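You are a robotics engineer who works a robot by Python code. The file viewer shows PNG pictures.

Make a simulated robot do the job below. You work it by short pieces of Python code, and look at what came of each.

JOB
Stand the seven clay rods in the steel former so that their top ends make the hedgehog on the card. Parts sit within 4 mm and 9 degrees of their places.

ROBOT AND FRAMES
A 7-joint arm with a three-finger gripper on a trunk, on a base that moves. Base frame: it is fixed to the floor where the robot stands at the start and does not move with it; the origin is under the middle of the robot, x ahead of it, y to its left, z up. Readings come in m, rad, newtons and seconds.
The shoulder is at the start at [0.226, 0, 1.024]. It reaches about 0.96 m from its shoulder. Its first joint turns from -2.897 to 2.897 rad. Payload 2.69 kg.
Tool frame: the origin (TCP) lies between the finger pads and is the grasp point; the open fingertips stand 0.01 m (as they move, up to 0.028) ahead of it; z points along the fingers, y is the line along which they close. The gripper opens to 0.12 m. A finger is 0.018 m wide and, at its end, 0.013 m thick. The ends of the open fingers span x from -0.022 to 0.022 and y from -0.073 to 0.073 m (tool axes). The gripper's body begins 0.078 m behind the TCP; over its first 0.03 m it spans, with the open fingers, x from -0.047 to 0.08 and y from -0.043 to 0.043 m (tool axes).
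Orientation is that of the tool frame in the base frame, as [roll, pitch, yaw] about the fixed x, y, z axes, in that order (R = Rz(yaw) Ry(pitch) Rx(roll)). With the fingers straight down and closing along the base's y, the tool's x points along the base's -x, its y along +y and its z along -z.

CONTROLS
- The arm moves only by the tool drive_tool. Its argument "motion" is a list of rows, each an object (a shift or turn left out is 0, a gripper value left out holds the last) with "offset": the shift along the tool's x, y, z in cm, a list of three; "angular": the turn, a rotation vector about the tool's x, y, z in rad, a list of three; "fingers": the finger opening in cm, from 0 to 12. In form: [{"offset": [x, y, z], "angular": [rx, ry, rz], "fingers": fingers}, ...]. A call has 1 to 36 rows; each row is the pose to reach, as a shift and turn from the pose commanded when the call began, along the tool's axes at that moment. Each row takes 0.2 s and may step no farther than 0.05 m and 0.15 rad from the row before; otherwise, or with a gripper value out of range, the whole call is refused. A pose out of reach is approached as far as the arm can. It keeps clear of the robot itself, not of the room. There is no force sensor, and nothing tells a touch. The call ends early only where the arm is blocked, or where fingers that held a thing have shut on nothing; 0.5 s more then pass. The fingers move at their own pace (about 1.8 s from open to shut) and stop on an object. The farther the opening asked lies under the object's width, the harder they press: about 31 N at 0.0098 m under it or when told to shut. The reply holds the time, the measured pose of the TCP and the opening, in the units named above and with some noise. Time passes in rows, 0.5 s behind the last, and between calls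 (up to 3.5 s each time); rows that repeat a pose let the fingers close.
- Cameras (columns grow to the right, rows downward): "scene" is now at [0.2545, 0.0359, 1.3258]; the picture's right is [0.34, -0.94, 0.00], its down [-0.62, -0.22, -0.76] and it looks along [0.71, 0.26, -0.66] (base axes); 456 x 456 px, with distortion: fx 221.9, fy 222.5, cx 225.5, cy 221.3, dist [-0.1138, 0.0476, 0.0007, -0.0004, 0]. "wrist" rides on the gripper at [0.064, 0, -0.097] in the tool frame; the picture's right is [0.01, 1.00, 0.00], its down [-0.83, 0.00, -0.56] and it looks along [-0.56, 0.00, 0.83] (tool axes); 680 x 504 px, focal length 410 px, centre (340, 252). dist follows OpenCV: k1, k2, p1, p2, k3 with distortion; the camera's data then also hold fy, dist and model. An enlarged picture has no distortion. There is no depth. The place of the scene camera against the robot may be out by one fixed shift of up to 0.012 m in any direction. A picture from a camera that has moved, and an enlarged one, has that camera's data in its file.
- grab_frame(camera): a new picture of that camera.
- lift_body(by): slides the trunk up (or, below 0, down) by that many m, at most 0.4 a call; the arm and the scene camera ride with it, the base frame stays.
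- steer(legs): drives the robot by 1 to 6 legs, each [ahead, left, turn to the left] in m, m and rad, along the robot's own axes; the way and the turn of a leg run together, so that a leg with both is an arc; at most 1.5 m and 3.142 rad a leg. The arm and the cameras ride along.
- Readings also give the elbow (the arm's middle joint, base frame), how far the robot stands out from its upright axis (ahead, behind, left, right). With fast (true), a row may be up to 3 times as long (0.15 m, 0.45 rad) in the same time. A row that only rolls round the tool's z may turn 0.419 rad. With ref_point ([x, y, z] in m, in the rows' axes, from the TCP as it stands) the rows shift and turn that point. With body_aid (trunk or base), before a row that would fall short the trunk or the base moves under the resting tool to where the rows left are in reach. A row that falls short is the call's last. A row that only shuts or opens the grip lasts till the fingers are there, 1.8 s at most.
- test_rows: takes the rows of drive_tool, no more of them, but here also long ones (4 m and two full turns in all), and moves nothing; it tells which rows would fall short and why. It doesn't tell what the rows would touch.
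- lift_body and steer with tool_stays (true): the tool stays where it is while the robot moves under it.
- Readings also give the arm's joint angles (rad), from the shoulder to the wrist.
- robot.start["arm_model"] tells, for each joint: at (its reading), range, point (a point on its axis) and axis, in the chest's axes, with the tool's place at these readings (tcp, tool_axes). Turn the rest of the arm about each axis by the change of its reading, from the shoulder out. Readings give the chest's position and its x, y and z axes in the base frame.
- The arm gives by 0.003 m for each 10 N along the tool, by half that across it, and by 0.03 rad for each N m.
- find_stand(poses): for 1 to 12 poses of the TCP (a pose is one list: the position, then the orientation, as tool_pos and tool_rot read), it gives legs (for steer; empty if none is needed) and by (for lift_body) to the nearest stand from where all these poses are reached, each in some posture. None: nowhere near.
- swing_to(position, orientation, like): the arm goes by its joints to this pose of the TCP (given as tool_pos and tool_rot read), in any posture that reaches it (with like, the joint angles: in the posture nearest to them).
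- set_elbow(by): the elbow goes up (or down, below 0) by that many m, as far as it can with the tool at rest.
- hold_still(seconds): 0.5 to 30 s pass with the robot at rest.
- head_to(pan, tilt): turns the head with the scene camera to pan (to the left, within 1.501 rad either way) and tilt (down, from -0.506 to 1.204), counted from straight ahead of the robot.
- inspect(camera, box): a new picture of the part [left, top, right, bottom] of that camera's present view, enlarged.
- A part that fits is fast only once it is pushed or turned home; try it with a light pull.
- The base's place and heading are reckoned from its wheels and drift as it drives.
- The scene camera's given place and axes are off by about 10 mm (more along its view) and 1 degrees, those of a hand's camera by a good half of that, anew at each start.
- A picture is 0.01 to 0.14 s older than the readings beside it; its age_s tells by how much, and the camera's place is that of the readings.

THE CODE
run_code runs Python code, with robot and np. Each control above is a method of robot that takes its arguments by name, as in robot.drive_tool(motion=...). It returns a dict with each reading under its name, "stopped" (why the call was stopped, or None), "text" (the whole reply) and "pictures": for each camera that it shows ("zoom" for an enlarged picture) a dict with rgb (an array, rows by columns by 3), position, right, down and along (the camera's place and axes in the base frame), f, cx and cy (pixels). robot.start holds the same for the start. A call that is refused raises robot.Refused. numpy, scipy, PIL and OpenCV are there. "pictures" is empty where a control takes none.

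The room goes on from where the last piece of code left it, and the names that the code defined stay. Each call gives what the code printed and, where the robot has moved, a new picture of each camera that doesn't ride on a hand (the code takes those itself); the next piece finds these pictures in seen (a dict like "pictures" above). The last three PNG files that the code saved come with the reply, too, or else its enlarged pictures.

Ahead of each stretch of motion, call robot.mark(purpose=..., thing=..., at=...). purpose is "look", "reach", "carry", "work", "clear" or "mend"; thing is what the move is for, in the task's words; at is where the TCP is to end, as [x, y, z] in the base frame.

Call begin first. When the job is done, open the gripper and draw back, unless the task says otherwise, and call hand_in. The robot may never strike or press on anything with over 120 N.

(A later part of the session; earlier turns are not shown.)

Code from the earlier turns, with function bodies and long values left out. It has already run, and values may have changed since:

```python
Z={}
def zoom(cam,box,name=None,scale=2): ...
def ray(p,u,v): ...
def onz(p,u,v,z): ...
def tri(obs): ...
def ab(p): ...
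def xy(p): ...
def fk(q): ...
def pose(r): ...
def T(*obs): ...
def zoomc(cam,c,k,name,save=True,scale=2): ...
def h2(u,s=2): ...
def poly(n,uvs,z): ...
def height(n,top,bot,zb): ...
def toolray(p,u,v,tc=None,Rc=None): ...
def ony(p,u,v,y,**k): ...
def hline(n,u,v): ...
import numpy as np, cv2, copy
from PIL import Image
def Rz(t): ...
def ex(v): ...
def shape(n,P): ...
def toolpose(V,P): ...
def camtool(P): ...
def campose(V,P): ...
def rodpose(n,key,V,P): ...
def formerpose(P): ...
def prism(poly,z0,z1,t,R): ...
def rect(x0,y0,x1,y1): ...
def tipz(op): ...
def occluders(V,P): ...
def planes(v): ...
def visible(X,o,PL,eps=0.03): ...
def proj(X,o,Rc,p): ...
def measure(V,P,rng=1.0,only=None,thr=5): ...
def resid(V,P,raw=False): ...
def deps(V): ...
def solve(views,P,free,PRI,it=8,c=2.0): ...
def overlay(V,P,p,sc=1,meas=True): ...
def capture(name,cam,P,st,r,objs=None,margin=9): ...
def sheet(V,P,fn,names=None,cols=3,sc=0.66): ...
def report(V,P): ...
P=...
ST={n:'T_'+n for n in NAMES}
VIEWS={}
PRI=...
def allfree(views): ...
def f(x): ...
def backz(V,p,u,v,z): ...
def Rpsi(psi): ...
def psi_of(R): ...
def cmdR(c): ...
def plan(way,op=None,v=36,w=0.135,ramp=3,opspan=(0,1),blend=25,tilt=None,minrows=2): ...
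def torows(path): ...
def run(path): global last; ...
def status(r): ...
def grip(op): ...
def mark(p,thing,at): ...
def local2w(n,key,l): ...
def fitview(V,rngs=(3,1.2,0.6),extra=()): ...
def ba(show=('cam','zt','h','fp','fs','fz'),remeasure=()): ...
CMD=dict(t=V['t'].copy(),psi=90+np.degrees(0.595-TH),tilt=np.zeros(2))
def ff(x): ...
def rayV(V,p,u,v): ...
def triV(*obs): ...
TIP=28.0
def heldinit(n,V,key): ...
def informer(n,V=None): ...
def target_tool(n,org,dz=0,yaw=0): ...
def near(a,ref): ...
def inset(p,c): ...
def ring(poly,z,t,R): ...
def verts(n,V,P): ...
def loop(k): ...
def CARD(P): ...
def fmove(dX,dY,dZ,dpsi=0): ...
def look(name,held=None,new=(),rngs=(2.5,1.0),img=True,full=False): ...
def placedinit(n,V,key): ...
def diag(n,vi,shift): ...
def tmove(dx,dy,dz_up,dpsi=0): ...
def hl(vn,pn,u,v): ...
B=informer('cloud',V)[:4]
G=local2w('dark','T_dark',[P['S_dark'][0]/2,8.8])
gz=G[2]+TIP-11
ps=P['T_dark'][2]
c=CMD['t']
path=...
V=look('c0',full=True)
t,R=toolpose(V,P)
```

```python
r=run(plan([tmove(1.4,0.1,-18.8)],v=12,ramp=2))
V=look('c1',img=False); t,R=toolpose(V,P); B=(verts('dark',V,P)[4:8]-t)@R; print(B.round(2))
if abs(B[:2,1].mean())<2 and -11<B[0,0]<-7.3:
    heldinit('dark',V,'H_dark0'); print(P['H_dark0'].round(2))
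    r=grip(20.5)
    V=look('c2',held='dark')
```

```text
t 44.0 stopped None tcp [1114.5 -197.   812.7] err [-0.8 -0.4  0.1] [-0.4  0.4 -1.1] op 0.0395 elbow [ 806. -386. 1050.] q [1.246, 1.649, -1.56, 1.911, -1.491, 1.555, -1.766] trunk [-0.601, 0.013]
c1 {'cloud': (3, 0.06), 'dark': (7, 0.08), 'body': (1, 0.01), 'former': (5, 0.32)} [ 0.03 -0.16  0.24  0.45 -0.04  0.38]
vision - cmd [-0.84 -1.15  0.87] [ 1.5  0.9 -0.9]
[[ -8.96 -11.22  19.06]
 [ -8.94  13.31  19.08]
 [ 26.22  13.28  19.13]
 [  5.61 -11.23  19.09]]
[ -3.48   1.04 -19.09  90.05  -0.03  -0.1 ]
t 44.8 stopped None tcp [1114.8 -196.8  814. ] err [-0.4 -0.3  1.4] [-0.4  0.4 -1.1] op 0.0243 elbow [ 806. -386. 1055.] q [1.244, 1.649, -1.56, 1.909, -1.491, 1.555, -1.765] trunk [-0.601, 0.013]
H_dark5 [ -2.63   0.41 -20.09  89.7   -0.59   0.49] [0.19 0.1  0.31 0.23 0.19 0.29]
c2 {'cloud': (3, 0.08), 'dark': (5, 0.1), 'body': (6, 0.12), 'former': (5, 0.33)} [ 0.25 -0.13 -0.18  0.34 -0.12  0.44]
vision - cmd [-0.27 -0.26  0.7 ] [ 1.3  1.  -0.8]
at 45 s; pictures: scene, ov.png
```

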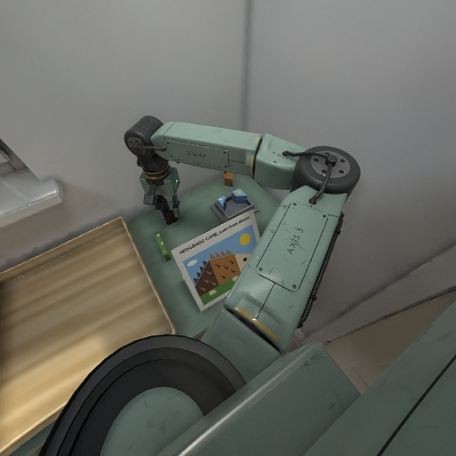

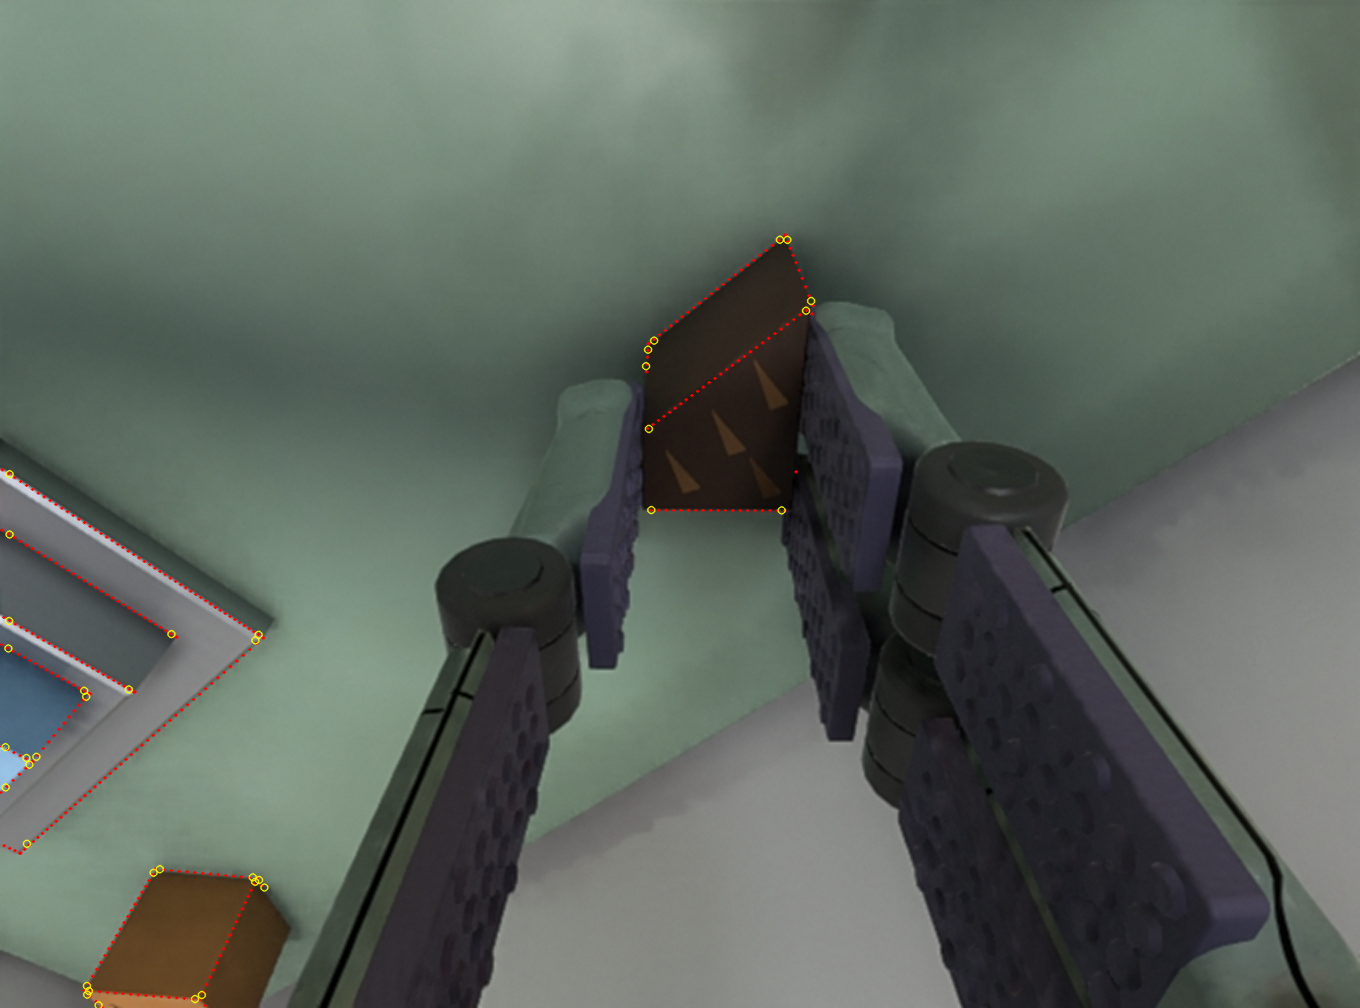

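```python
def fixheld(n,V,key):
    m=P[key].copy(); m[1]=P[V['st'][n]][1]; PRI[key]=(m,np.array([.2,1,.2,2,1,.4])); V['st'][n]=key; ST[n]=key; P[key]=m.copy()
    for rng in (1.2,0.6):
        measure(V,P,rng); sd=solve([V],P,['V_'+V['name'],key],PRI)
    print(key,P[key].round(2),sd[key].round(2)); report(V,P)
fixheld('dark',V,'H_dark0')
def gap(n,m,V):
    """smallest Y gap between hedgehog rod n and the sky rod m behind it, at both ends, bottom and top"""
    A=informer(n,V);B=informer(m,V); f=lambda x:B[0,1]+(B[1,1]-B[0,1])*(x-B[0,0])/(B[1,0]-B[0,0])
    return np.round([f(A[i,0])-A[i,1] for i in (3,2,7,6)],2)
Y0=informer('cloud')[0,1]-P['S_dark'][1]; print(Y0)
t,R=target_tool('dark',[2.5,Y0-6],dz=24); ps=near(psi_of(R),-90); print(t,ps)
mark('carry','dark brown rod',t+[6,2.5,-24])
c=CMD['t']
path=plan([(c[0],c[1],c[2]+56,CMD['psi']),(t[0],t[1],t[2]+34,ps),(*t,ps)],v=30,w=0.14,blend=18,ramp=2.5); print(len(path))
r=run(path)
V=look('c3',new=['H_dark0'],full=True); print(informer('dark',V)[:8].round(2),gap('dark','cloud',V))
```

```text
H_dark0 [ -3.39   0.12 -19.12  89.97  -0.08  -0.36] [0.1  0.08 0.15 0.22 0.17 0.23]
c2 {'cloud': (3, 0.08), 'dark': (5, 0.07), 'body': (6, 0.12), 'former': (5, 0.33)} [ 0.26 -0.12 -0.18  0.34 -0.12  0.44]
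15.979889820409682
[1029.8492 -349.702   845.0463] -89.66128821877969
22
t 49.7 stopped None tcp [1029.8 -349.5  847.1] err [-0.1  0.2  2.1] [-2.6 -3.   4.2] op 0.0243 elbow [ 673. -407. 1114.] q [1.627, 1.82, -1.597, 1.916, -1.347, 1.461, 0.25] trunk [-0.601, 0.013]
cam [ 1.2  -5.22  3.95  5.73 10.82  3.33] [0.15 0.17 0.31 0.28 0.3  1.24]
zt [758.75] [0.3]
fp [1043.45 -377.33  -89.66] [0.15 0.14 0.07]
H_dark0 [ -3.4    0.09 -19.09  89.9   -0.08  -0.38] [0.14 0.15 0.2  0.18 0.13 0.18]
c3 {'sun': (8, 0.08), 'cloud': (6, 0.06), 'dark': (6, 0.39), 'head': (1, 0.02), 'former': (9, 0.13)} [ 0.26  0.05 -0.93  0.03  0.02  0.19]
vision - cmd [0.48 0.77 0.89] [-2.7 -3.6  3.8]
[[ 1.77 10.3  24.82]
 [26.31 10.35 24.85]
 [26.24 45.49 24.74]
 [ 1.74 24.86 24.77]
 [ 1.72 10.41 60.13]
 [26.26 10.46 60.17]
 [26.19 45.6  60.06]
 [ 1.69 24.97 60.09]] [7.01 6.77 6.86 6.62]
at 50 s; pictures: scene, ov.png
```

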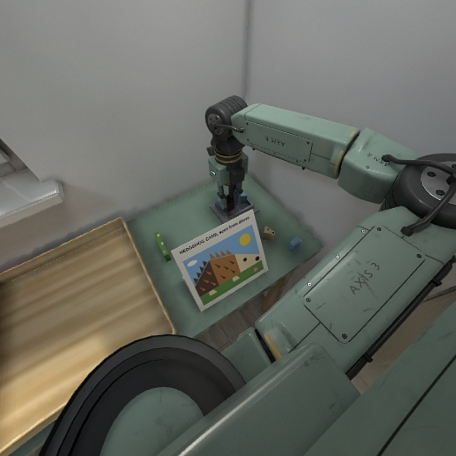

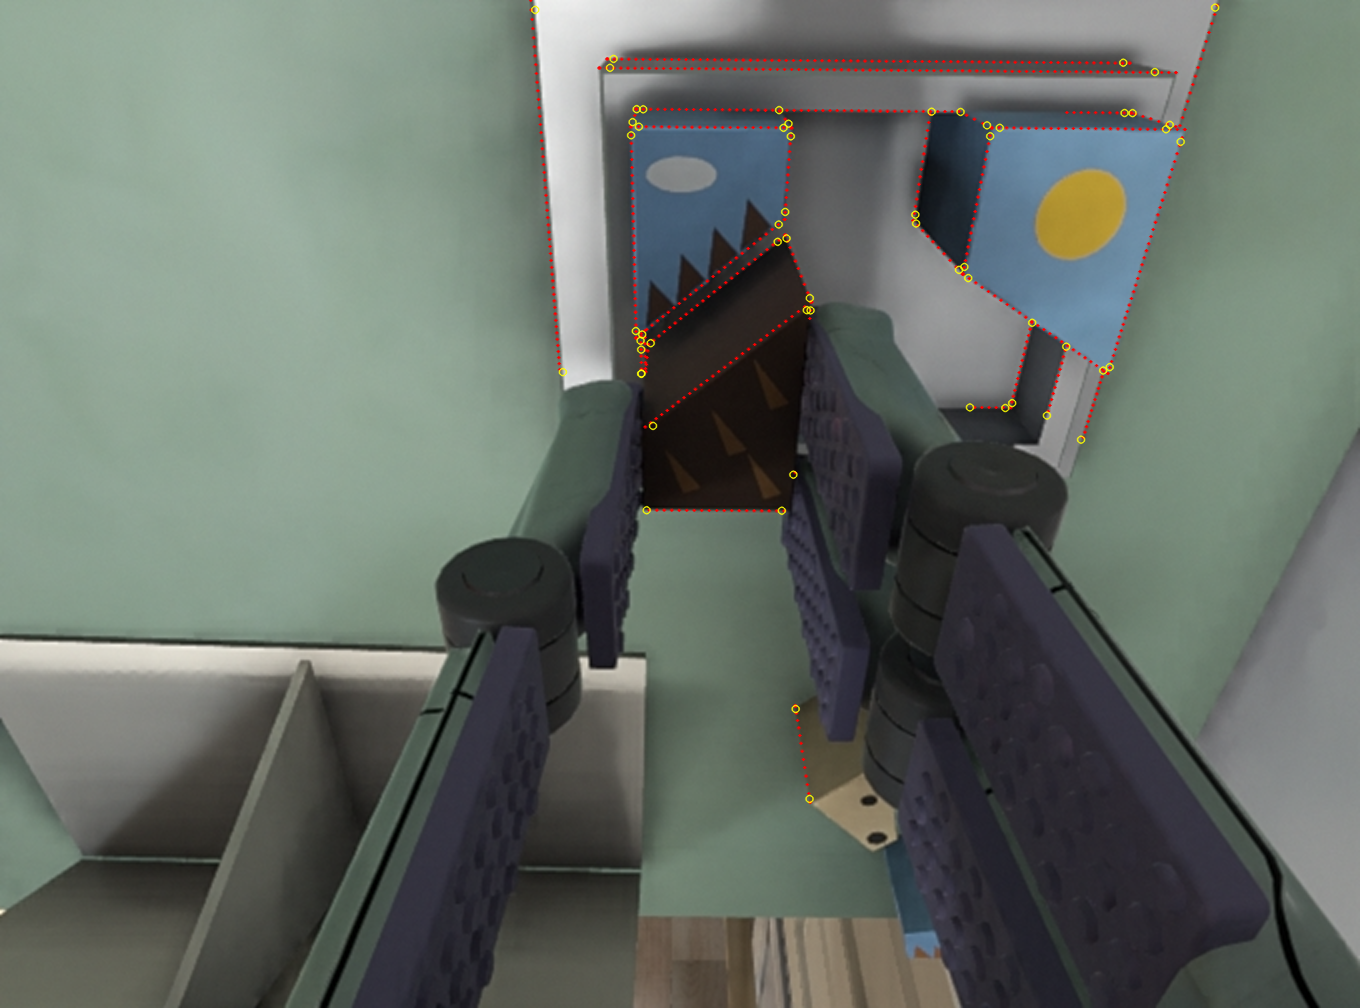

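```python
r=run(plan([fmove(0,-0.3,-10),fmove(-2.1,0,-18.5),fmove(-2.2,5.5,-21.3)],v=5.5,ramp=2,blend=2.5))
V=look('c4'); print(informer('dark',V)[:8].round(2),gap('dark','cloud',V))
```

```text
t 51.6 stopped None tcp [1035.2 -346.5  824.6] err [-0.2  1.   0.9] [-2.6 -3.   6.2] op 0.0243 elbow [ 681. -409. 1100.] q [1.609, 1.796, -1.635, 1.915, -1.382, 1.433, 0.26] trunk [-0.601, 0.013]
c4 {'sun': (8, 0.09), 'cloud': (6, 0.1), 'dark': (2, 0.44), 'head': (1, 0.02), 'former': (9, 0.14)} [-0.08 -0.25  0.55 -0.7   0.03  0.21]
vision - cmd [-0.49  0.33  1.44] [-2.9 -3.3  5.6]
[[ 0.03 14.79  4.07]
 [24.58 14.88  4.11]
 [24.44 50.02  3.99]
 [-0.02 29.35  4.02]
 [-0.02 14.91 39.38]
 [24.52 15.   39.42]
 [24.39 50.14 39.3 ]
 [-0.08 29.47 39.33]] [1.06 0.74 0.89 0.58]
at 52 s; pictures: scene, ov.png
```

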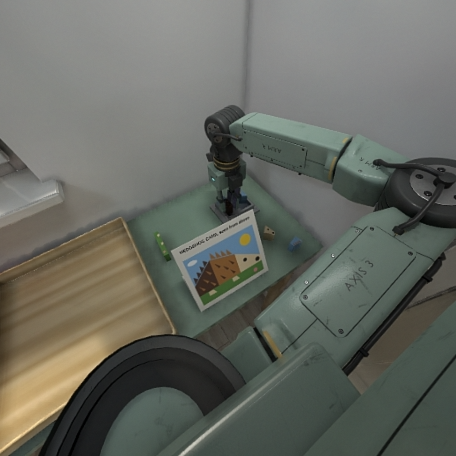

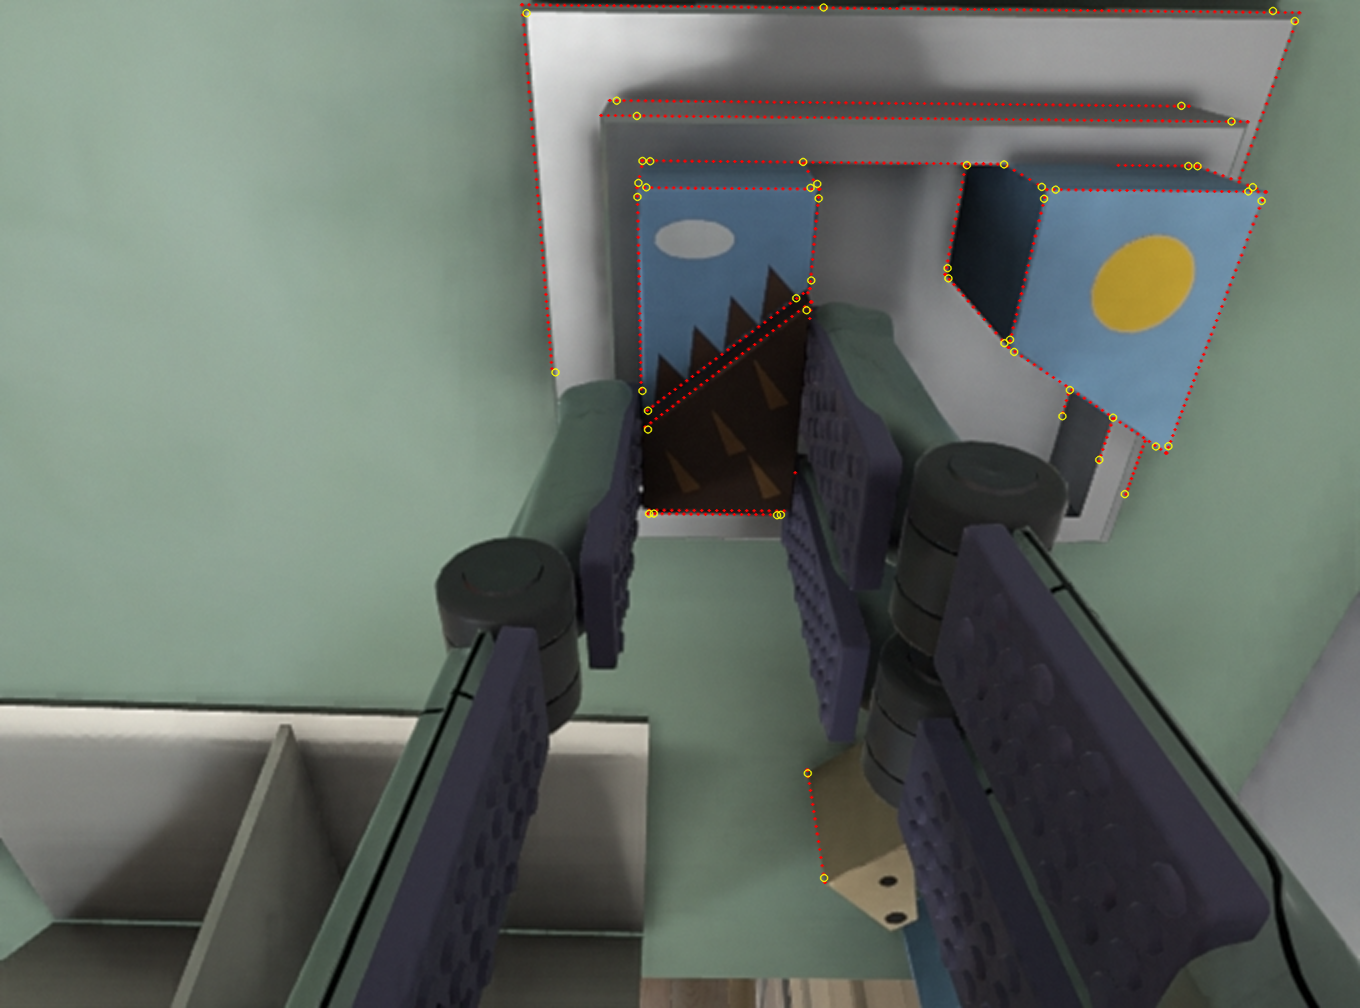

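```python
r=run(plan([fmove(-0.1,1.0,-1.5,-0.2),fmove(-0.1,1.0,-3.4,-0.2)],v=2,ramp=1.5,blend=0.5))
V=look('c5',img=True); B=informer('dark',V)[:4]; gp=gap('dark','cloud',V); print(B.round(2),gp)
if B[:,2].mean()<1.5 and gp.min()<0.35:
    mark('clear','dark brown rod',CMD['t']+[0,0,35])
    placedinit('dark',V,'F_dark'); placedinit('cloud',V,'F_cloud1'); r=grip(33)
    V=look('c6',new=['F_dark','F_cloud1'],full=True); print(informer('dark',V)[:4].round(2),informer('cloud',V)[:4].round(2),gap('dark','cloud',V)); print(P['fs'],P['S_head'],P['T_head'])
```

```text
t 52.6 stopped None tcp [1035.  -347.9  821.5] err [-1.3 -0.5  1.2] [-1.6 -3.   1.7] op 0.0243 elbow [ 682. -409. 1100.] q [1.606, 1.792, -1.642, 1.913, -1.388, 1.429, 0.269] trunk [-0.601, 0.013]
c5 {'sun': (8, 0.09), 'cloud': (6, 0.28), 'dark': (2, 0.17), 'former': (9, 0.14)} [ 0.34  0.25  0.37 -0.56 -0.01 -0.35]
vision - cmd [-0.93  0.01  1.24] [-2.9 -2.9  0.1]
[[ 0.17 15.44  0.48]
 [24.71 15.32  0.51]
 [24.89 50.46  0.38]
 [ 0.25 30.    0.42]] [0.63 0.68 0.45 0.5 ]
at 53 s; pictures: scene, ov.png
```

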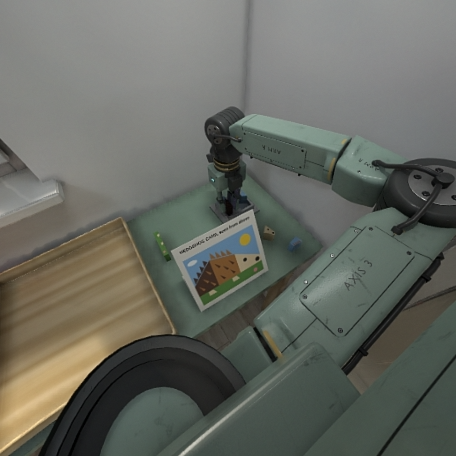

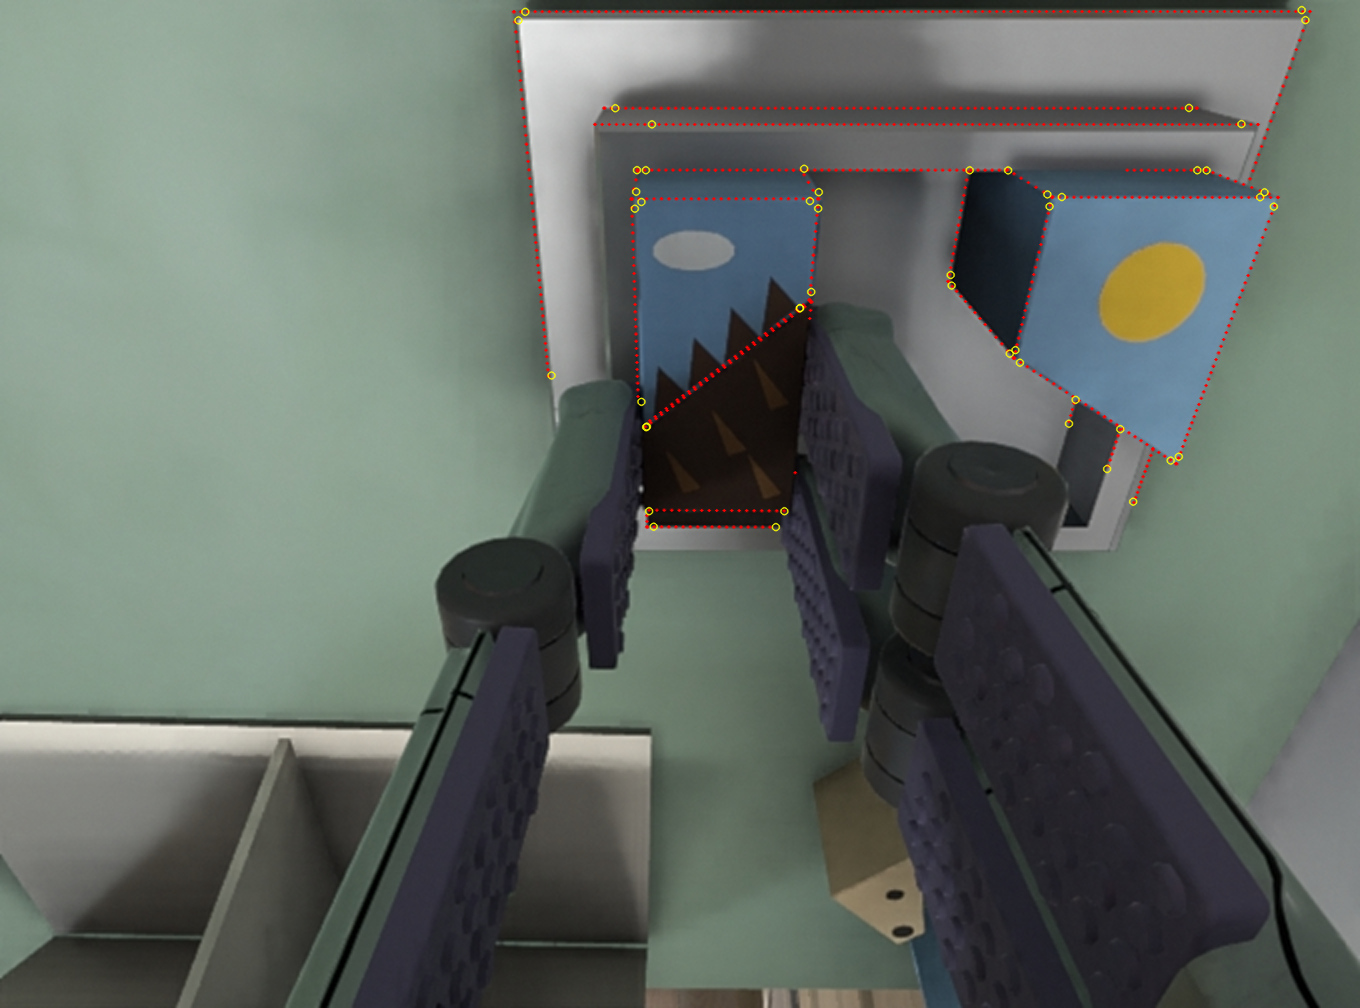

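```python
mark('clear','dark brown rod',CMD['t']+[0,0,35])
placedinit('dark',V,'F_dark'); placedinit('cloud',V,'F_cloud1'); r=grip(33)
V=look('c6',new=['F_dark','F_cloud1'],full=True); print(informer('dark',V)[:4].round(2),informer('cloud',V)[:4].round(2),informer('sun',V)[:4].round(2),gap('dark','cloud',V),sep='\n'); print(P['fs'],P['S_head'],P['T_head'])
gl,ga,gw=diag('head',0,-2.0)
G=local2w('head','T_head',gl); ps=P['T_head'][2]+ga; gz=G[2]+TIP-8.5; print(G,ps)
# clearance model of the hand
def boxpts(x0,x1,y0,y1,z0,z1,s=5):
    g=np.stack(np.meshgrid(*[np.linspace(a,b,max(2,int((b-a)/s)+1)) for a,b in ((x0,x1),(y0,y1),(z0,z1))]),-1).reshape(-1,3); return g
def cyl(r,z0,z1):
    a=np.linspace(0,2*np.pi,36); return np.array([[r*np.cos(x),r*np.sin(x),z] for x in a for z in np.linspace(z0,z1,8)])
def handpts(op):
    o=op/2;z=tipz(op)
    return dict(fing=np.r_[boxpts(-9,9,-o-13,-o,z-47,z,3),boxpts(-22,22,o,o+13,z-47,z,3)],knuck=np.r_[boxpts(-12,12,-o-20,-o,z-66,z-45),boxpts(-25,25,o,o+20,z-66,z-45)],
      body=boxpts(-47,32,-43,43,-140,-74),cam=boxpts(30,86,-18,18,-135,-85),wrist=cyl(45,-170,-135),wrist2=cyl(62,-280,-170))
def boxdist(X,v):
    N,D=planes(v); return np.linalg.norm(np.maximum(X@N.T-D,0),axis=1).min()
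def clearance(path,op):
    H=handpts(op); out={}
    for i,c in enumerate(path):
        for k,X in H.items():
            Y=X@cmdR(c).T+c['t']
            for nm,d in (('card',boxdist(Y,CARD(P))),('back',1207-Y[:,0].max()),('right',Y[:,1].min()+525)):
                if nm not in out or d<out[nm][0]: out[nm]=(round(float(d),1),k,i)
    return out
c=CMD['t']
path=plan([(c[0],c[1],c[2]+40,CMD['psi']),(1000,-412,c[2]+42,-85),(G[0],G[1]-2,gz+48,ps),(G[0],G[1],gz+20,ps)],v=26,ramp=2.5,blend=20,op=38,opspan=(0.3,1)); print(len(path),clearance(path,38))
```

```text
t 53.4 stopped None tcp [1036.5 -346.7  820. ] err [ 0.1  0.7 -0.3] [-1.6 -1.   1.7] op 0.033 elbow [ 682. -409. 1099.] q [1.606, 1.791, -1.644, 1.913, -1.389, 1.428, 0.269] trunk [-0.601, 0.013]
cam [ 1.19 -5.17  4.1   5.69 10.82  3.63] [0.15 0.16 0.29 0.27 0.29 1.18]
zt [758.56] [0.29]
fp [1043.43 -377.32  -89.67] [0.15 0.13 0.07]
F_dark [1035.64 -347.62  -89.73] [0.16 0.14 0.27]
F_cloud1 [1063.65 -347.75  -89.29] [0.14 0.13 0.22]
c6 {'sun': (8, 0.09), 'cloud': (6, 0.19), 'dark': (4, 0.14), 'head': (4, 0.22), 'former': (7, 0.1)} [-0.19 -0.25  0.39 -0.41 -0.3  -0.91]
vision - cmd [-0.94 -0.02 -0.01] [-2.4 -2.4 -0.2]
[[ 0.28 12.32  0.41]
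 [24.83 12.29  0.41]
 [24.87 47.44  0.41]
 [ 0.3  26.88  0.41]]
[[ 0.75 30.49  0.41]
 [25.14 51.12  0.41]
 [25.05 64.77  0.41]
 [ 0.52 64.61  0.41]]
[[55.17 42.17  0.41]
 [84.66 24.4   0.41]
 [84.69 64.7   0.41]
 [55.18 64.72  0.41]]
[3.24 3.45 3.24 3.45]
[84.6441 64.6981  6.0945] [29.6305 26.3423  8.5852] [ 899.3852 -396.7075 -137.1468]
width 22.595484894404297 face 34.54390600834934 vertex at 21.0028287417673
[ 904.6841 -391.6972  794.2534] -78.08036115675614
11 {'card': (8.5, 'body', 10), 'back': (84.6, 'cam', 0), 'right': (55.5, 'wrist2', 5)}
at 53 s; pictures: scene, ov.png
```

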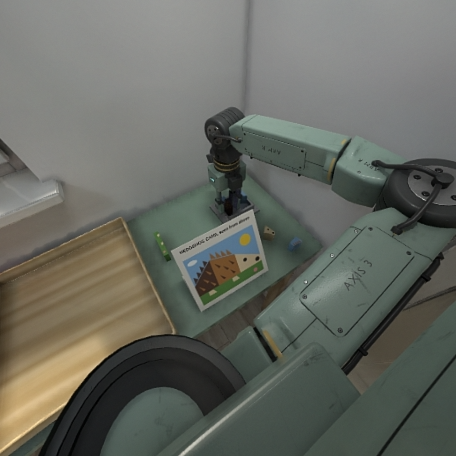

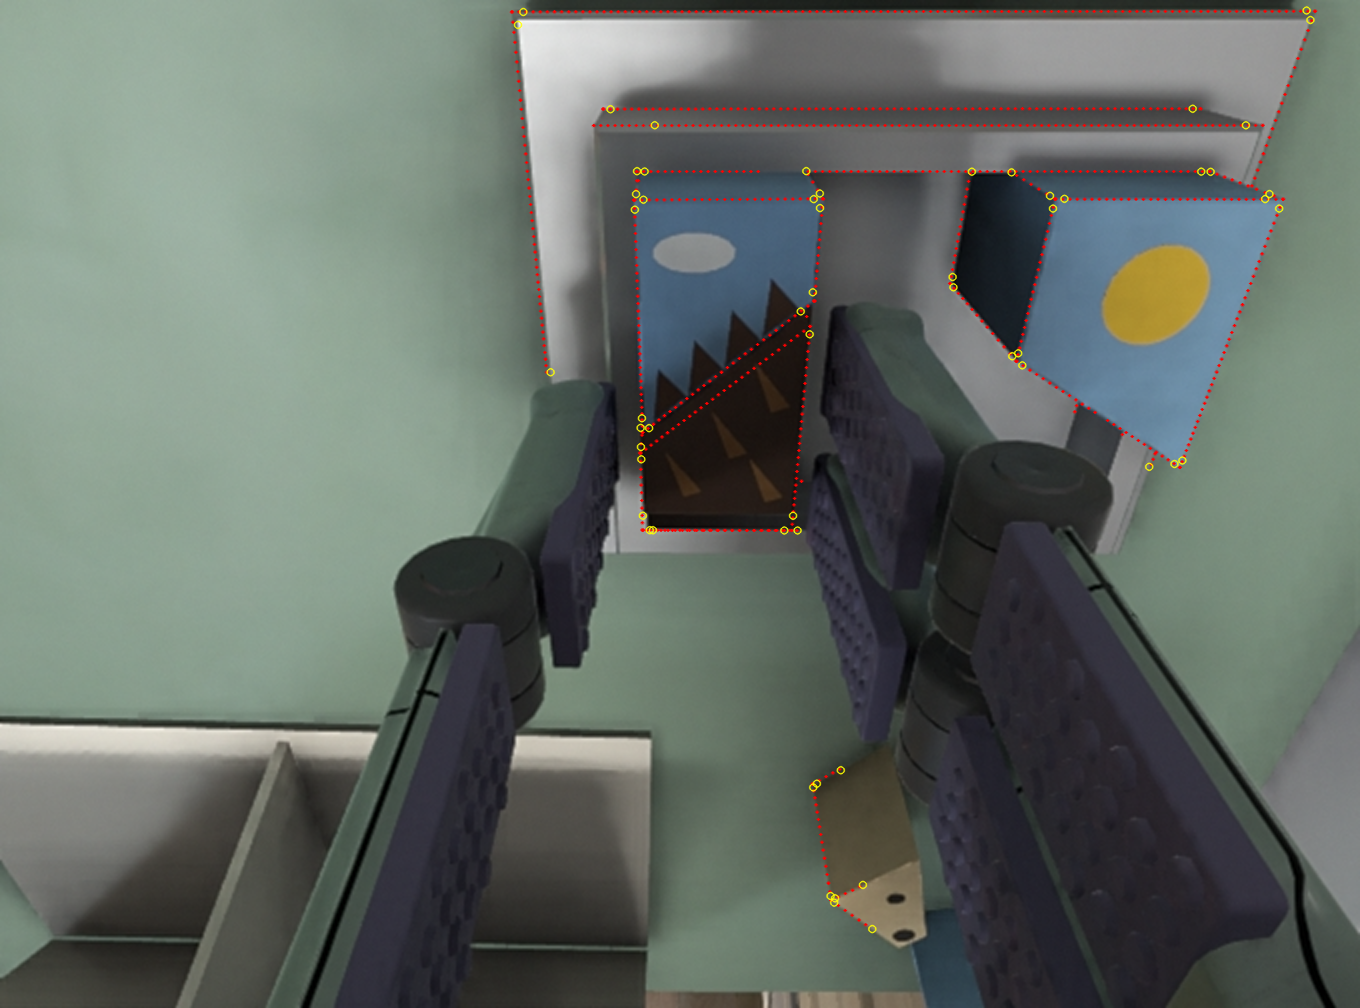

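```python
def ortho(V,z,x0=-8,x1=93,y0=-8,y1=73,s=12,draw=True,gamma=0.6,fresh=True):
    tf,Rf=formerpose(P); o,Rc=campose(V,P)
    xs=x0+(np.arange(int((x1-x0)*s))+.5)/s; ys=y1-(np.arange(int((y1-y0)*s))+.5)/s; X,Y=np.meshgrid(xs,ys)
    Q=np.c_[X.ravel(),Y.ravel(),np.full(X.size,z)]@Rf.T+tf
    p=V['full']
    if fresh:
        uv,_=proj(Q[::97],o,Rc,p); Hh,Ww=p['rgb'].shape[:2]; lo=np.maximum(uv.min(0),0);hi=np.minimum(uv.max(0),[Ww,Hh])
        k=min(6,Ww/(hi-lo)[0],Hh/(hi-lo)[1]); sz=np.array([Ww,Hh])/k; l=np.clip((lo+hi)/2-sz/2,0,np.array([Ww,Hh])-sz)
        p=robot.inspect(camera=V['cam'],box=[int(round(x)) for x in (*l,*(l+sz))])['pictures']['zoom']
    uv,_=proj(Q,o,Rc,p); uv=(uv-.5).reshape(*X.shape,2).astype(np.float32)
    im=cv2.remap(p['rgb'],uv[...,0],uv[...,1],cv2.INTER_CUBIC); im=(255*(im/255.)**gamma).astype(np.uint8)
    if draw:
        for n in V['st']:
            if V['st'][n][0]=='T':continue
            v=verts(n,V,P)[4:8]; v=o+(v-o)*((tf[2]+z-o[2])/(v[:,2]-o[2]))[:,None]; v=(v-tf)@Rf
            for i in range(4):
                for a in np.linspace(0,1,max(3,int(np.linalg.norm(v[i]-v[i-1])/2))):
                    q=v[i-1]+(v[i]-v[i-1])*a; cv2.circle(im,(int(((q[0]-x0)*s-.5)*16),int(((y1-q[1])*s-.5)*16)),18,(255,0,0),-1,cv2.LINE_AA,4)
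    return im
def refit(V,keys,rng=0.6):
    for _ in range(2):
        measure(V,P,rng); sd=solve([V],P,['V_'+V['name']]+list(keys),PRI)
    report(V,P)
P['F_dark']=PRI['F_dark'][0].copy(); P['F_cloud1']=PRI['F_cloud1'][0].copy()
refit(V,['F_dark','F_cloud1'])
print(informer('dark',V)[:4].round(2),informer('cloud',V)[:4].round(2),gap('dark','cloud',V),sep='\n')
for m,r_ in zip(V['M'],resid(V,P,True)): print(m[:3],round(m[4],2),r_.round(2))
Image.fromarray(ortho(V,35.7,-6,36,10,70,s=18)).save('or.png')
```

```text
c6 {'sun': (8, 0.09), 'cloud': (6, 0.19), 'dark': (4, 0.08), 'head': (4, 0.22), 'former': (8, 0.09)} [-0.19 -0.25  0.39 -0.4  -0.32 -0.94]
[[ 0.42 15.4   0.41]
 [24.97 15.52  0.41]
 [24.79 50.68  0.41]
 [ 0.34 29.96  0.41]]
[[ 0.75 30.49  0.41]
 [25.15 51.12  0.41]
 [25.06 64.76  0.41]
 [ 0.53 64.61  0.41]]
[0.19 0.14 0.19 0.14]
('sun', 3, 0) 0.17 [-0.26 -0.24]
('sun', 4, 5) 0.17 [0.03 0.01]
('sun', 5, 6) 0.09 [-0.02 -0.04]
('sun', 6, 7) 0.15 [0.02 0.04]
('sun', 7, 4) 0.16 [-0.01  0.01]
('sun', 0, 4) 0.08 [-0.02 -0.01]
('sun', 2, 6) 0.08 [0.02 0.  ]
('sun', 3, 7) 0.08 [ 0.02 -0.01]
('cloud', 4, 5) 0.12 [ 0.07 -0.01]
('cloud', 5, 6) 0.16 [-0.31 -0.3 ]
('cloud', 6, 7) 0.15 [-0.03  0.04]
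('cloud', 7, 4) 0.12 [-0.04  0.03]
('cloud', 2, 6) 0.08 [-0.03 -0.01]
('cloud', 3, 7) 0.08 [ 0.49 -0.09]
('dark', 4, 5) 0.09 [ 0.06 -0.01]
('dark', 5, 6) 0.16 [-0.11  0.14]
('dark', 6, 7) 0.15 [0.12 0.04]
('dark', 7, 4) 0.17 [-0.08  0.01]
('head', 3, 0) 0.19 [-0.41 -0.46]
('head', 4, 5) 0.08 [ 0.03 -0.07]
('head', 7, 4) 0.18 [0.05 0.05]
('head', 0, 4) 0.08 [ 0.01 -0.01]
('former', 4, 5) 0.12 [-0.01  0.  ]
('former', 6, 7) 0.1 [-0.02 -0.  ]
('former', 7, 4) 0.18 [ 0.07 -0.09]
('former', 10, 11) 0.1 [-0.01 -0.03]
('former', 14, 15) 0.1 [-0.    0.03]
('former', 21, 22) 0.19 [-0.19 -0.22]
('former', 22, 23) 0.1 [ 0.09 -0.02]
('former', 27, 24) 0.26 [0.15 0.12]
at 53 s; pictures: or.png
```

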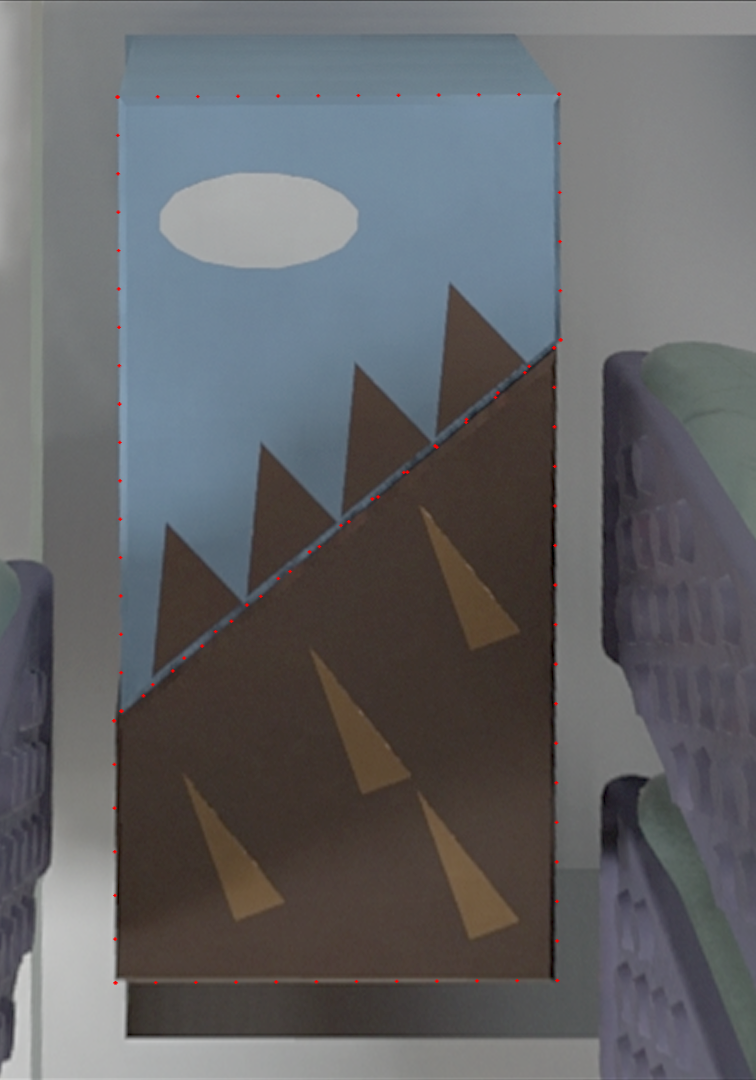

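```python
ba(show=('cam','fs'))
print('card TR',triV(('a0','w2_head',761,872),('s0','s2_right',127,118)),'TL',triV(('a0','w2',1009,156),('s0','s2_left',449,726)))
Z['c6']=V['full']; Z['a4']=VIEWS['a4']['full']
print('foot corner',backz(V,V['full'],651/2,737/2,P['zt'][0]+3))
c=CMD['t']
path=plan([(c[0],c[1],c[2]+40,CMD['psi']),(995,-410,c[2]+42,-85),(G[0],G[1]-8,gz+48,ps),(G[0],G[1]-1,gz+20,ps)],v=26,ramp=2.5,blend=20,op=38,opspan=(0.3,1)); print(len(path),clearance(path,38))
for x in path: print(x['t'].round(1),clearance([x],38)['card'])
print(robot.test_rows(motion=torows(path))['text'])
```

```text
cam [ 1.19 -5.16  4.09  5.69 10.83  3.7 ] [0.15 0.16 0.29 0.27 0.29 1.18]
fs [84.65 64.7   6.09] [0.09 0.07 0.02]
card TR (array([ 909.2886, -333.6743,  919.907 ]), 0.04) TL (array([ 914.0168, -134.1678,  921.5307]), 0.38)
foot corner [ 926.6609 -334.0333  761.5615]
11 {'card': (9.5, 'body', 10), 'back': (84.6, 'cam', 0), 'right': (55.4, 'wrist2', 5)}
[1036.3 -347.4  827.3] (69.7, 'body', 0)
[1036.2 -347.5  844.2] (69.5, 'body', 0)
[1027.5 -360.7  860.5] (61.8, 'body', 0)
[1013.9 -381.4  861.4] (49.1, 'body', 0)
[ 999.1 -401.2  862.1] (43.4, 'body', 0)
[ 975.8 -407.8  862.2] (38.1, 'body', 0)
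[ 951.2 -405.   862.1] (33.2, 'body', 0)
[ 926.5 -402.2  861.9] (27.6, 'body', 0)
[ 905.6 -397.6  852.9] (15.8, 'body', 0)
[ 904.7 -393.9  838.6] (10.7, 'body', 0)
[ 904.7 -392.7  833.8] (9.5, 'body', 0)
every row is in reach
at 53 s; pictures: scene
```

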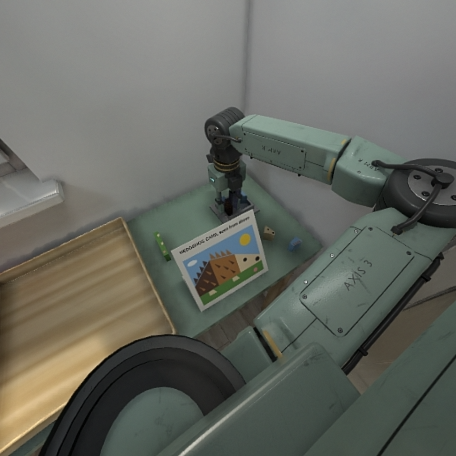

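```python
mark('reach','head rod',[G[0],G[1],gz])
r=run(path)
V=look('d0',full=True); t,R=toolpose(V,P); print(((verts('head',V,P)[4:8]-t)@R).round(2)); print(P['S_head'],P['T_head'],P['S_mid'],P['T_mid'])
p=zoomc('scene',(268,200),3.5,'d0s')
```

```text
t 56.1 stopped None tcp [ 904.1 -392.7  837.1] err [-0.6  0.   3.3] [-2.7  0.4 -0.9] op 0.0382 elbow [ 544. -386. 1098.] q [2.002, 1.778, -1.555, 2.112, -1.388, 1.478, -0.117] trunk [-0.601, 0.013]
cam [ 1.19 -5.13  4.09  5.65 10.74  3.95] [0.13 0.14 0.29 0.27 0.29 1.01]
zt [758.55] [0.29]
fp [1043.38 -377.33  -89.69] [0.13 0.12 0.06]
d0 {'head': (7, 0.06), 'mid': (7, 0.07)} [ 0.09 -0.11 -0.14 -0.16  0.2   0.96]
vision - cmd [-0.34  0.46  2.99] [-3.5  0.6 -1.1]
[[  2.41 -11.97  42.44]
 [-22.98   3.29  42.53]
 [-18.55  10.66  42.55]
 [ 16.    10.64  42.5 ]]
[29.6173 26.378   8.5925] [ 899.3048 -396.6621 -137.1325] [28.5192 13.6785 22.5365] [ 833.6751 -432.6932  -76.3338]
at 56 s; pictures: scene, ov.png, d0s.png
```

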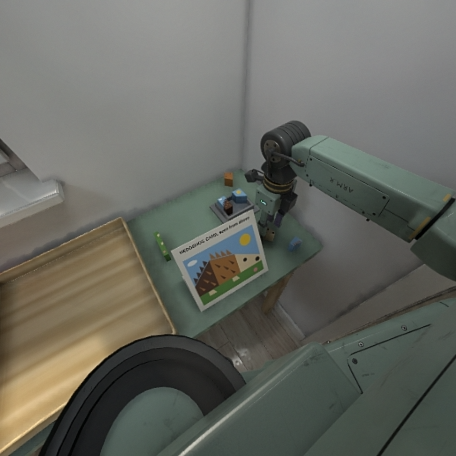

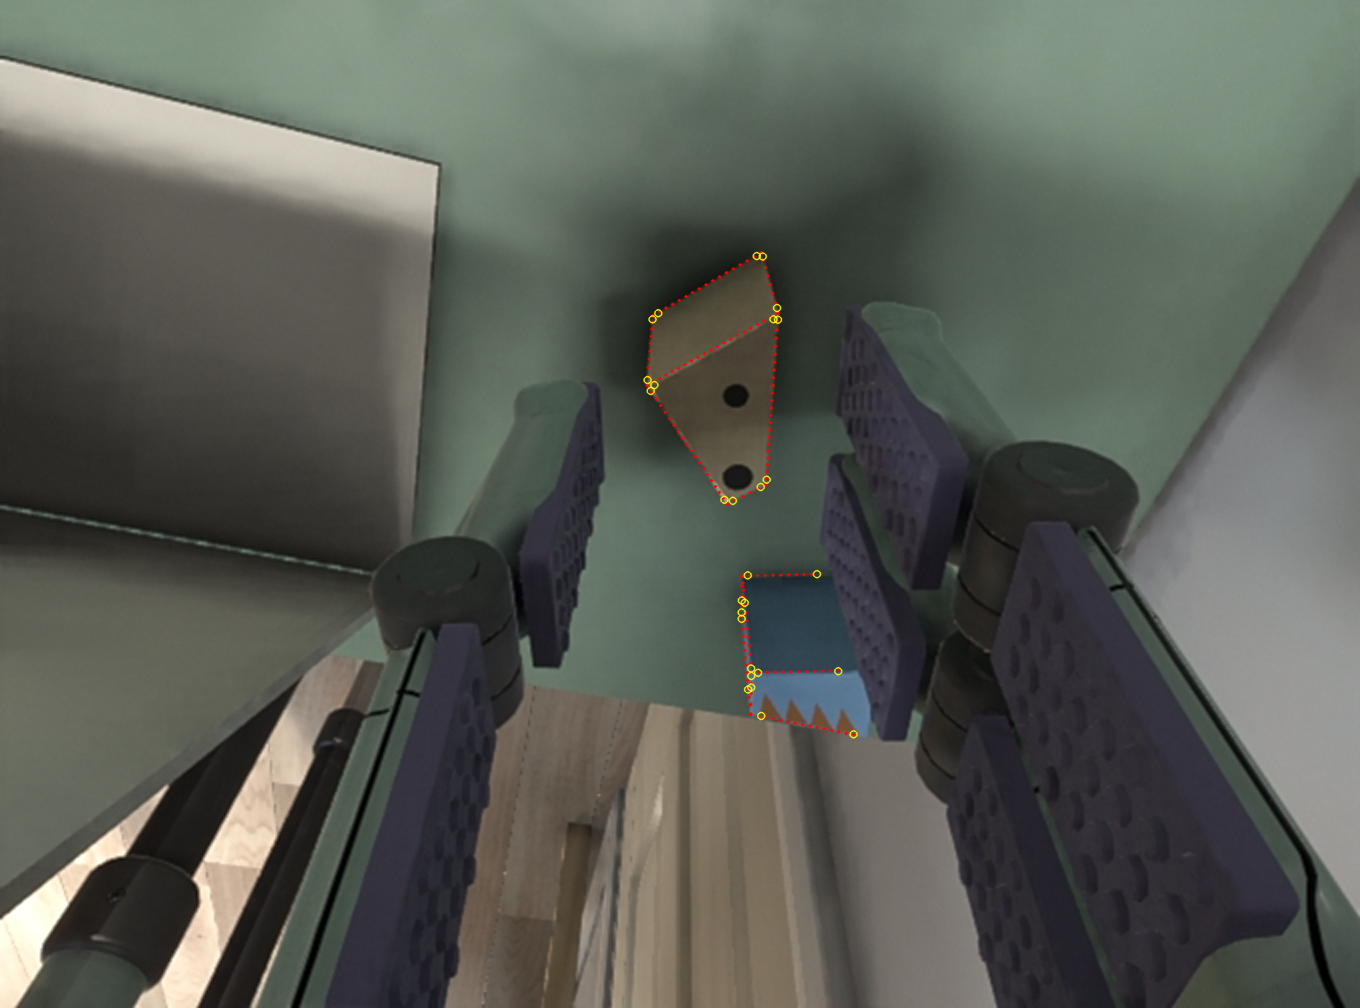

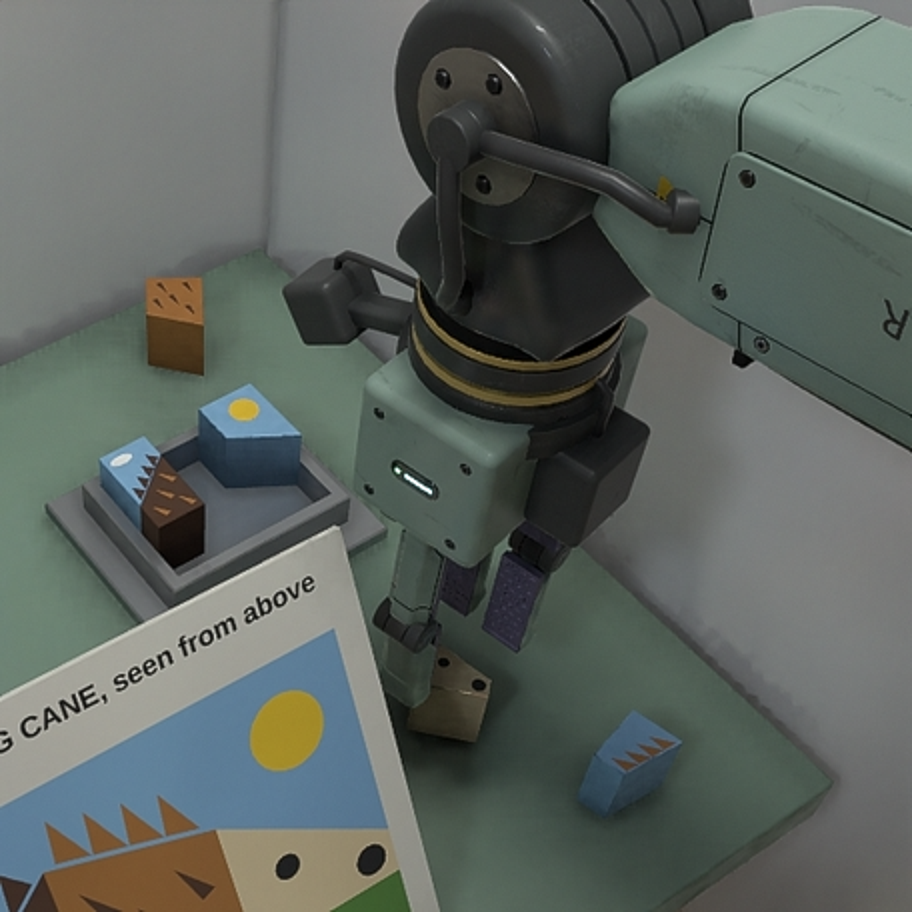

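```python
r=run(plan([tmove(0,-0.6,-22.3)],v=12,ramp=2))
V=look('d1',img=False); t,R=toolpose(V,P); B=(verts('head',V,P)[4:8]-t)@R; print(B.round(2))
if abs(B[[0,3],1].mean())<2 and 18<B[0,2]<21.3:
    heldinit('head',V,'H_head0'); print(P['H_head0'].round(2))
    r=grip(18.6)
    V=look('d2',held='head'); fixheld('head',V,'H_head0')
```

```text
t 57.1 stopped None tcp [ 902.8 -392.1  810.9] err [-1.8 -0.  -0.6] [-2.7  0.4 -0.9] op 0.0382 elbow [ 544. -392. 1089.] q [1.997, 1.751, -1.609, 2.122, -1.44, 1.447, -0.108] trunk [-0.601, 0.013]
d1 {'head': (6, 0.1), 'mid': (6, 0.62)} [ 0.48  0.72 -0.25  0.22 -0.38 -1.3 ]
vision - cmd [-1.08  0.5  -0.01] [-3.   0.8 -2.2]
[[  3.08 -11.08  17.15]
 [-22.29   4.2   17.23]
 [-17.85  11.56  17.24]
 [ 16.7   11.51  17.19]]
at 57 s; pictures: scene, 276_zoom.png, 277_zoom.png
```

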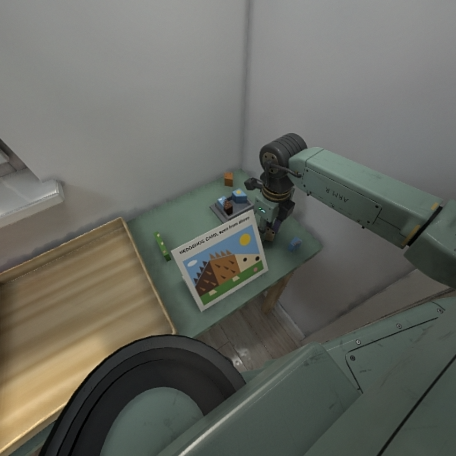

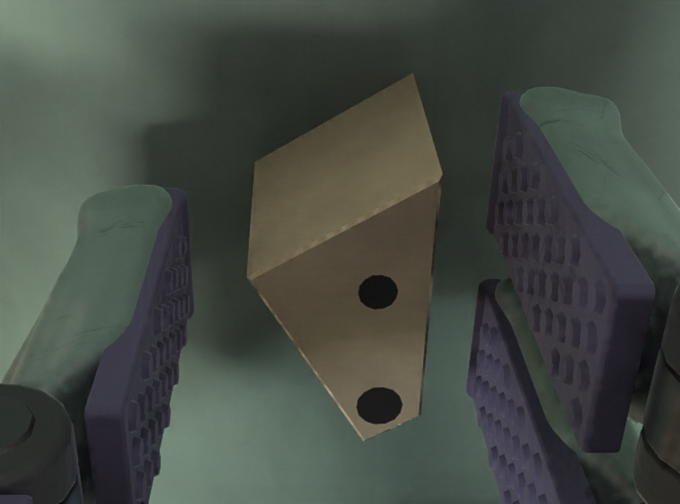

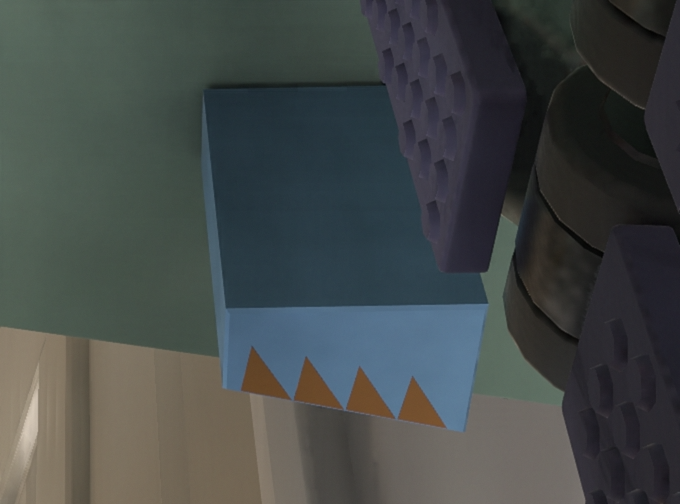

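```python
r=run(plan([tmove(0,0,3.3)],v=3,ramp=1.5))
V=look('d1b',img=False); t,R=toolpose(V,P); B=(verts('head',V,P)[4:8]-t)@R; print(B.round(2))
if abs(B[[0,3],1].mean())<2 and 17.5<B[0,2]<22:
    heldinit('head',V,'H_head0'); print(P['H_head0'].round(2))
    r=grip(18.6)
    V=look('d2',held='head'); fixheld('head',V,'H_head0')
```

```text
t 58.0 stopped None tcp [ 903.7 -392.   814.9] err [-0.9  0.1  0.1] [-2.7  0.4 -0.9] op 0.0382 elbow [ 544. -393. 1088.] q [1.997, 1.756, -1.6, 2.121, -1.431, 1.452, -0.11] trunk [-0.601, 0.013]
d1b {'head': (7, 0.14), 'mid': (7, 0.18)} [0.13 0.58 0.72 0.07 0.14 0.41]
vision - cmd [-0.74  0.18  0.62] [-3.4  0.7 -1.4]
[[  2.82 -11.48  21.08]
 [-22.56   3.78  21.16]
 [-18.13  11.15  21.18]
 [ 16.42  11.12  21.13]]
[  5.36   3.64 -21.14  31.03  -0.18   0.08]
t 58.8 stopped None tcp [ 903.7 -392.   815. ] err [-0.9  0.1  0.2] [-2.7  0.4 -0.9] op 0.0226 elbow [ 544. -391. 1088.] q [1.997, 1.756, -1.6, 2.121, -1.431, 1.452, -0.11] trunk [-0.601, 0.013]
H_head6 [  5.42   3.92 -21.45  30.77  -0.35  -0.09] [0.2  0.09 0.3  0.25 0.22 0.29]
d2 {'head': (6, 0.06), 'mid': (7, 0.2)} [-0.23  0.44  0.49 -0.04  0.15 -0.2 ]
vision - cmd [-1.13  0.07  0.48] [-3.6  0.7 -2. ]
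H_head0 [  5.32   3.91 -21.25  30.83  -0.31  -0.06] [0.11 0.09 0.15 0.24 0.21 0.23]
d2 {'head': (6, 0.08), 'mid': (7, 0.05)} [-0.37  0.39  0.39 -0.06  0.27 -0.21]
at 59 s; pictures: scene, ov.png
```

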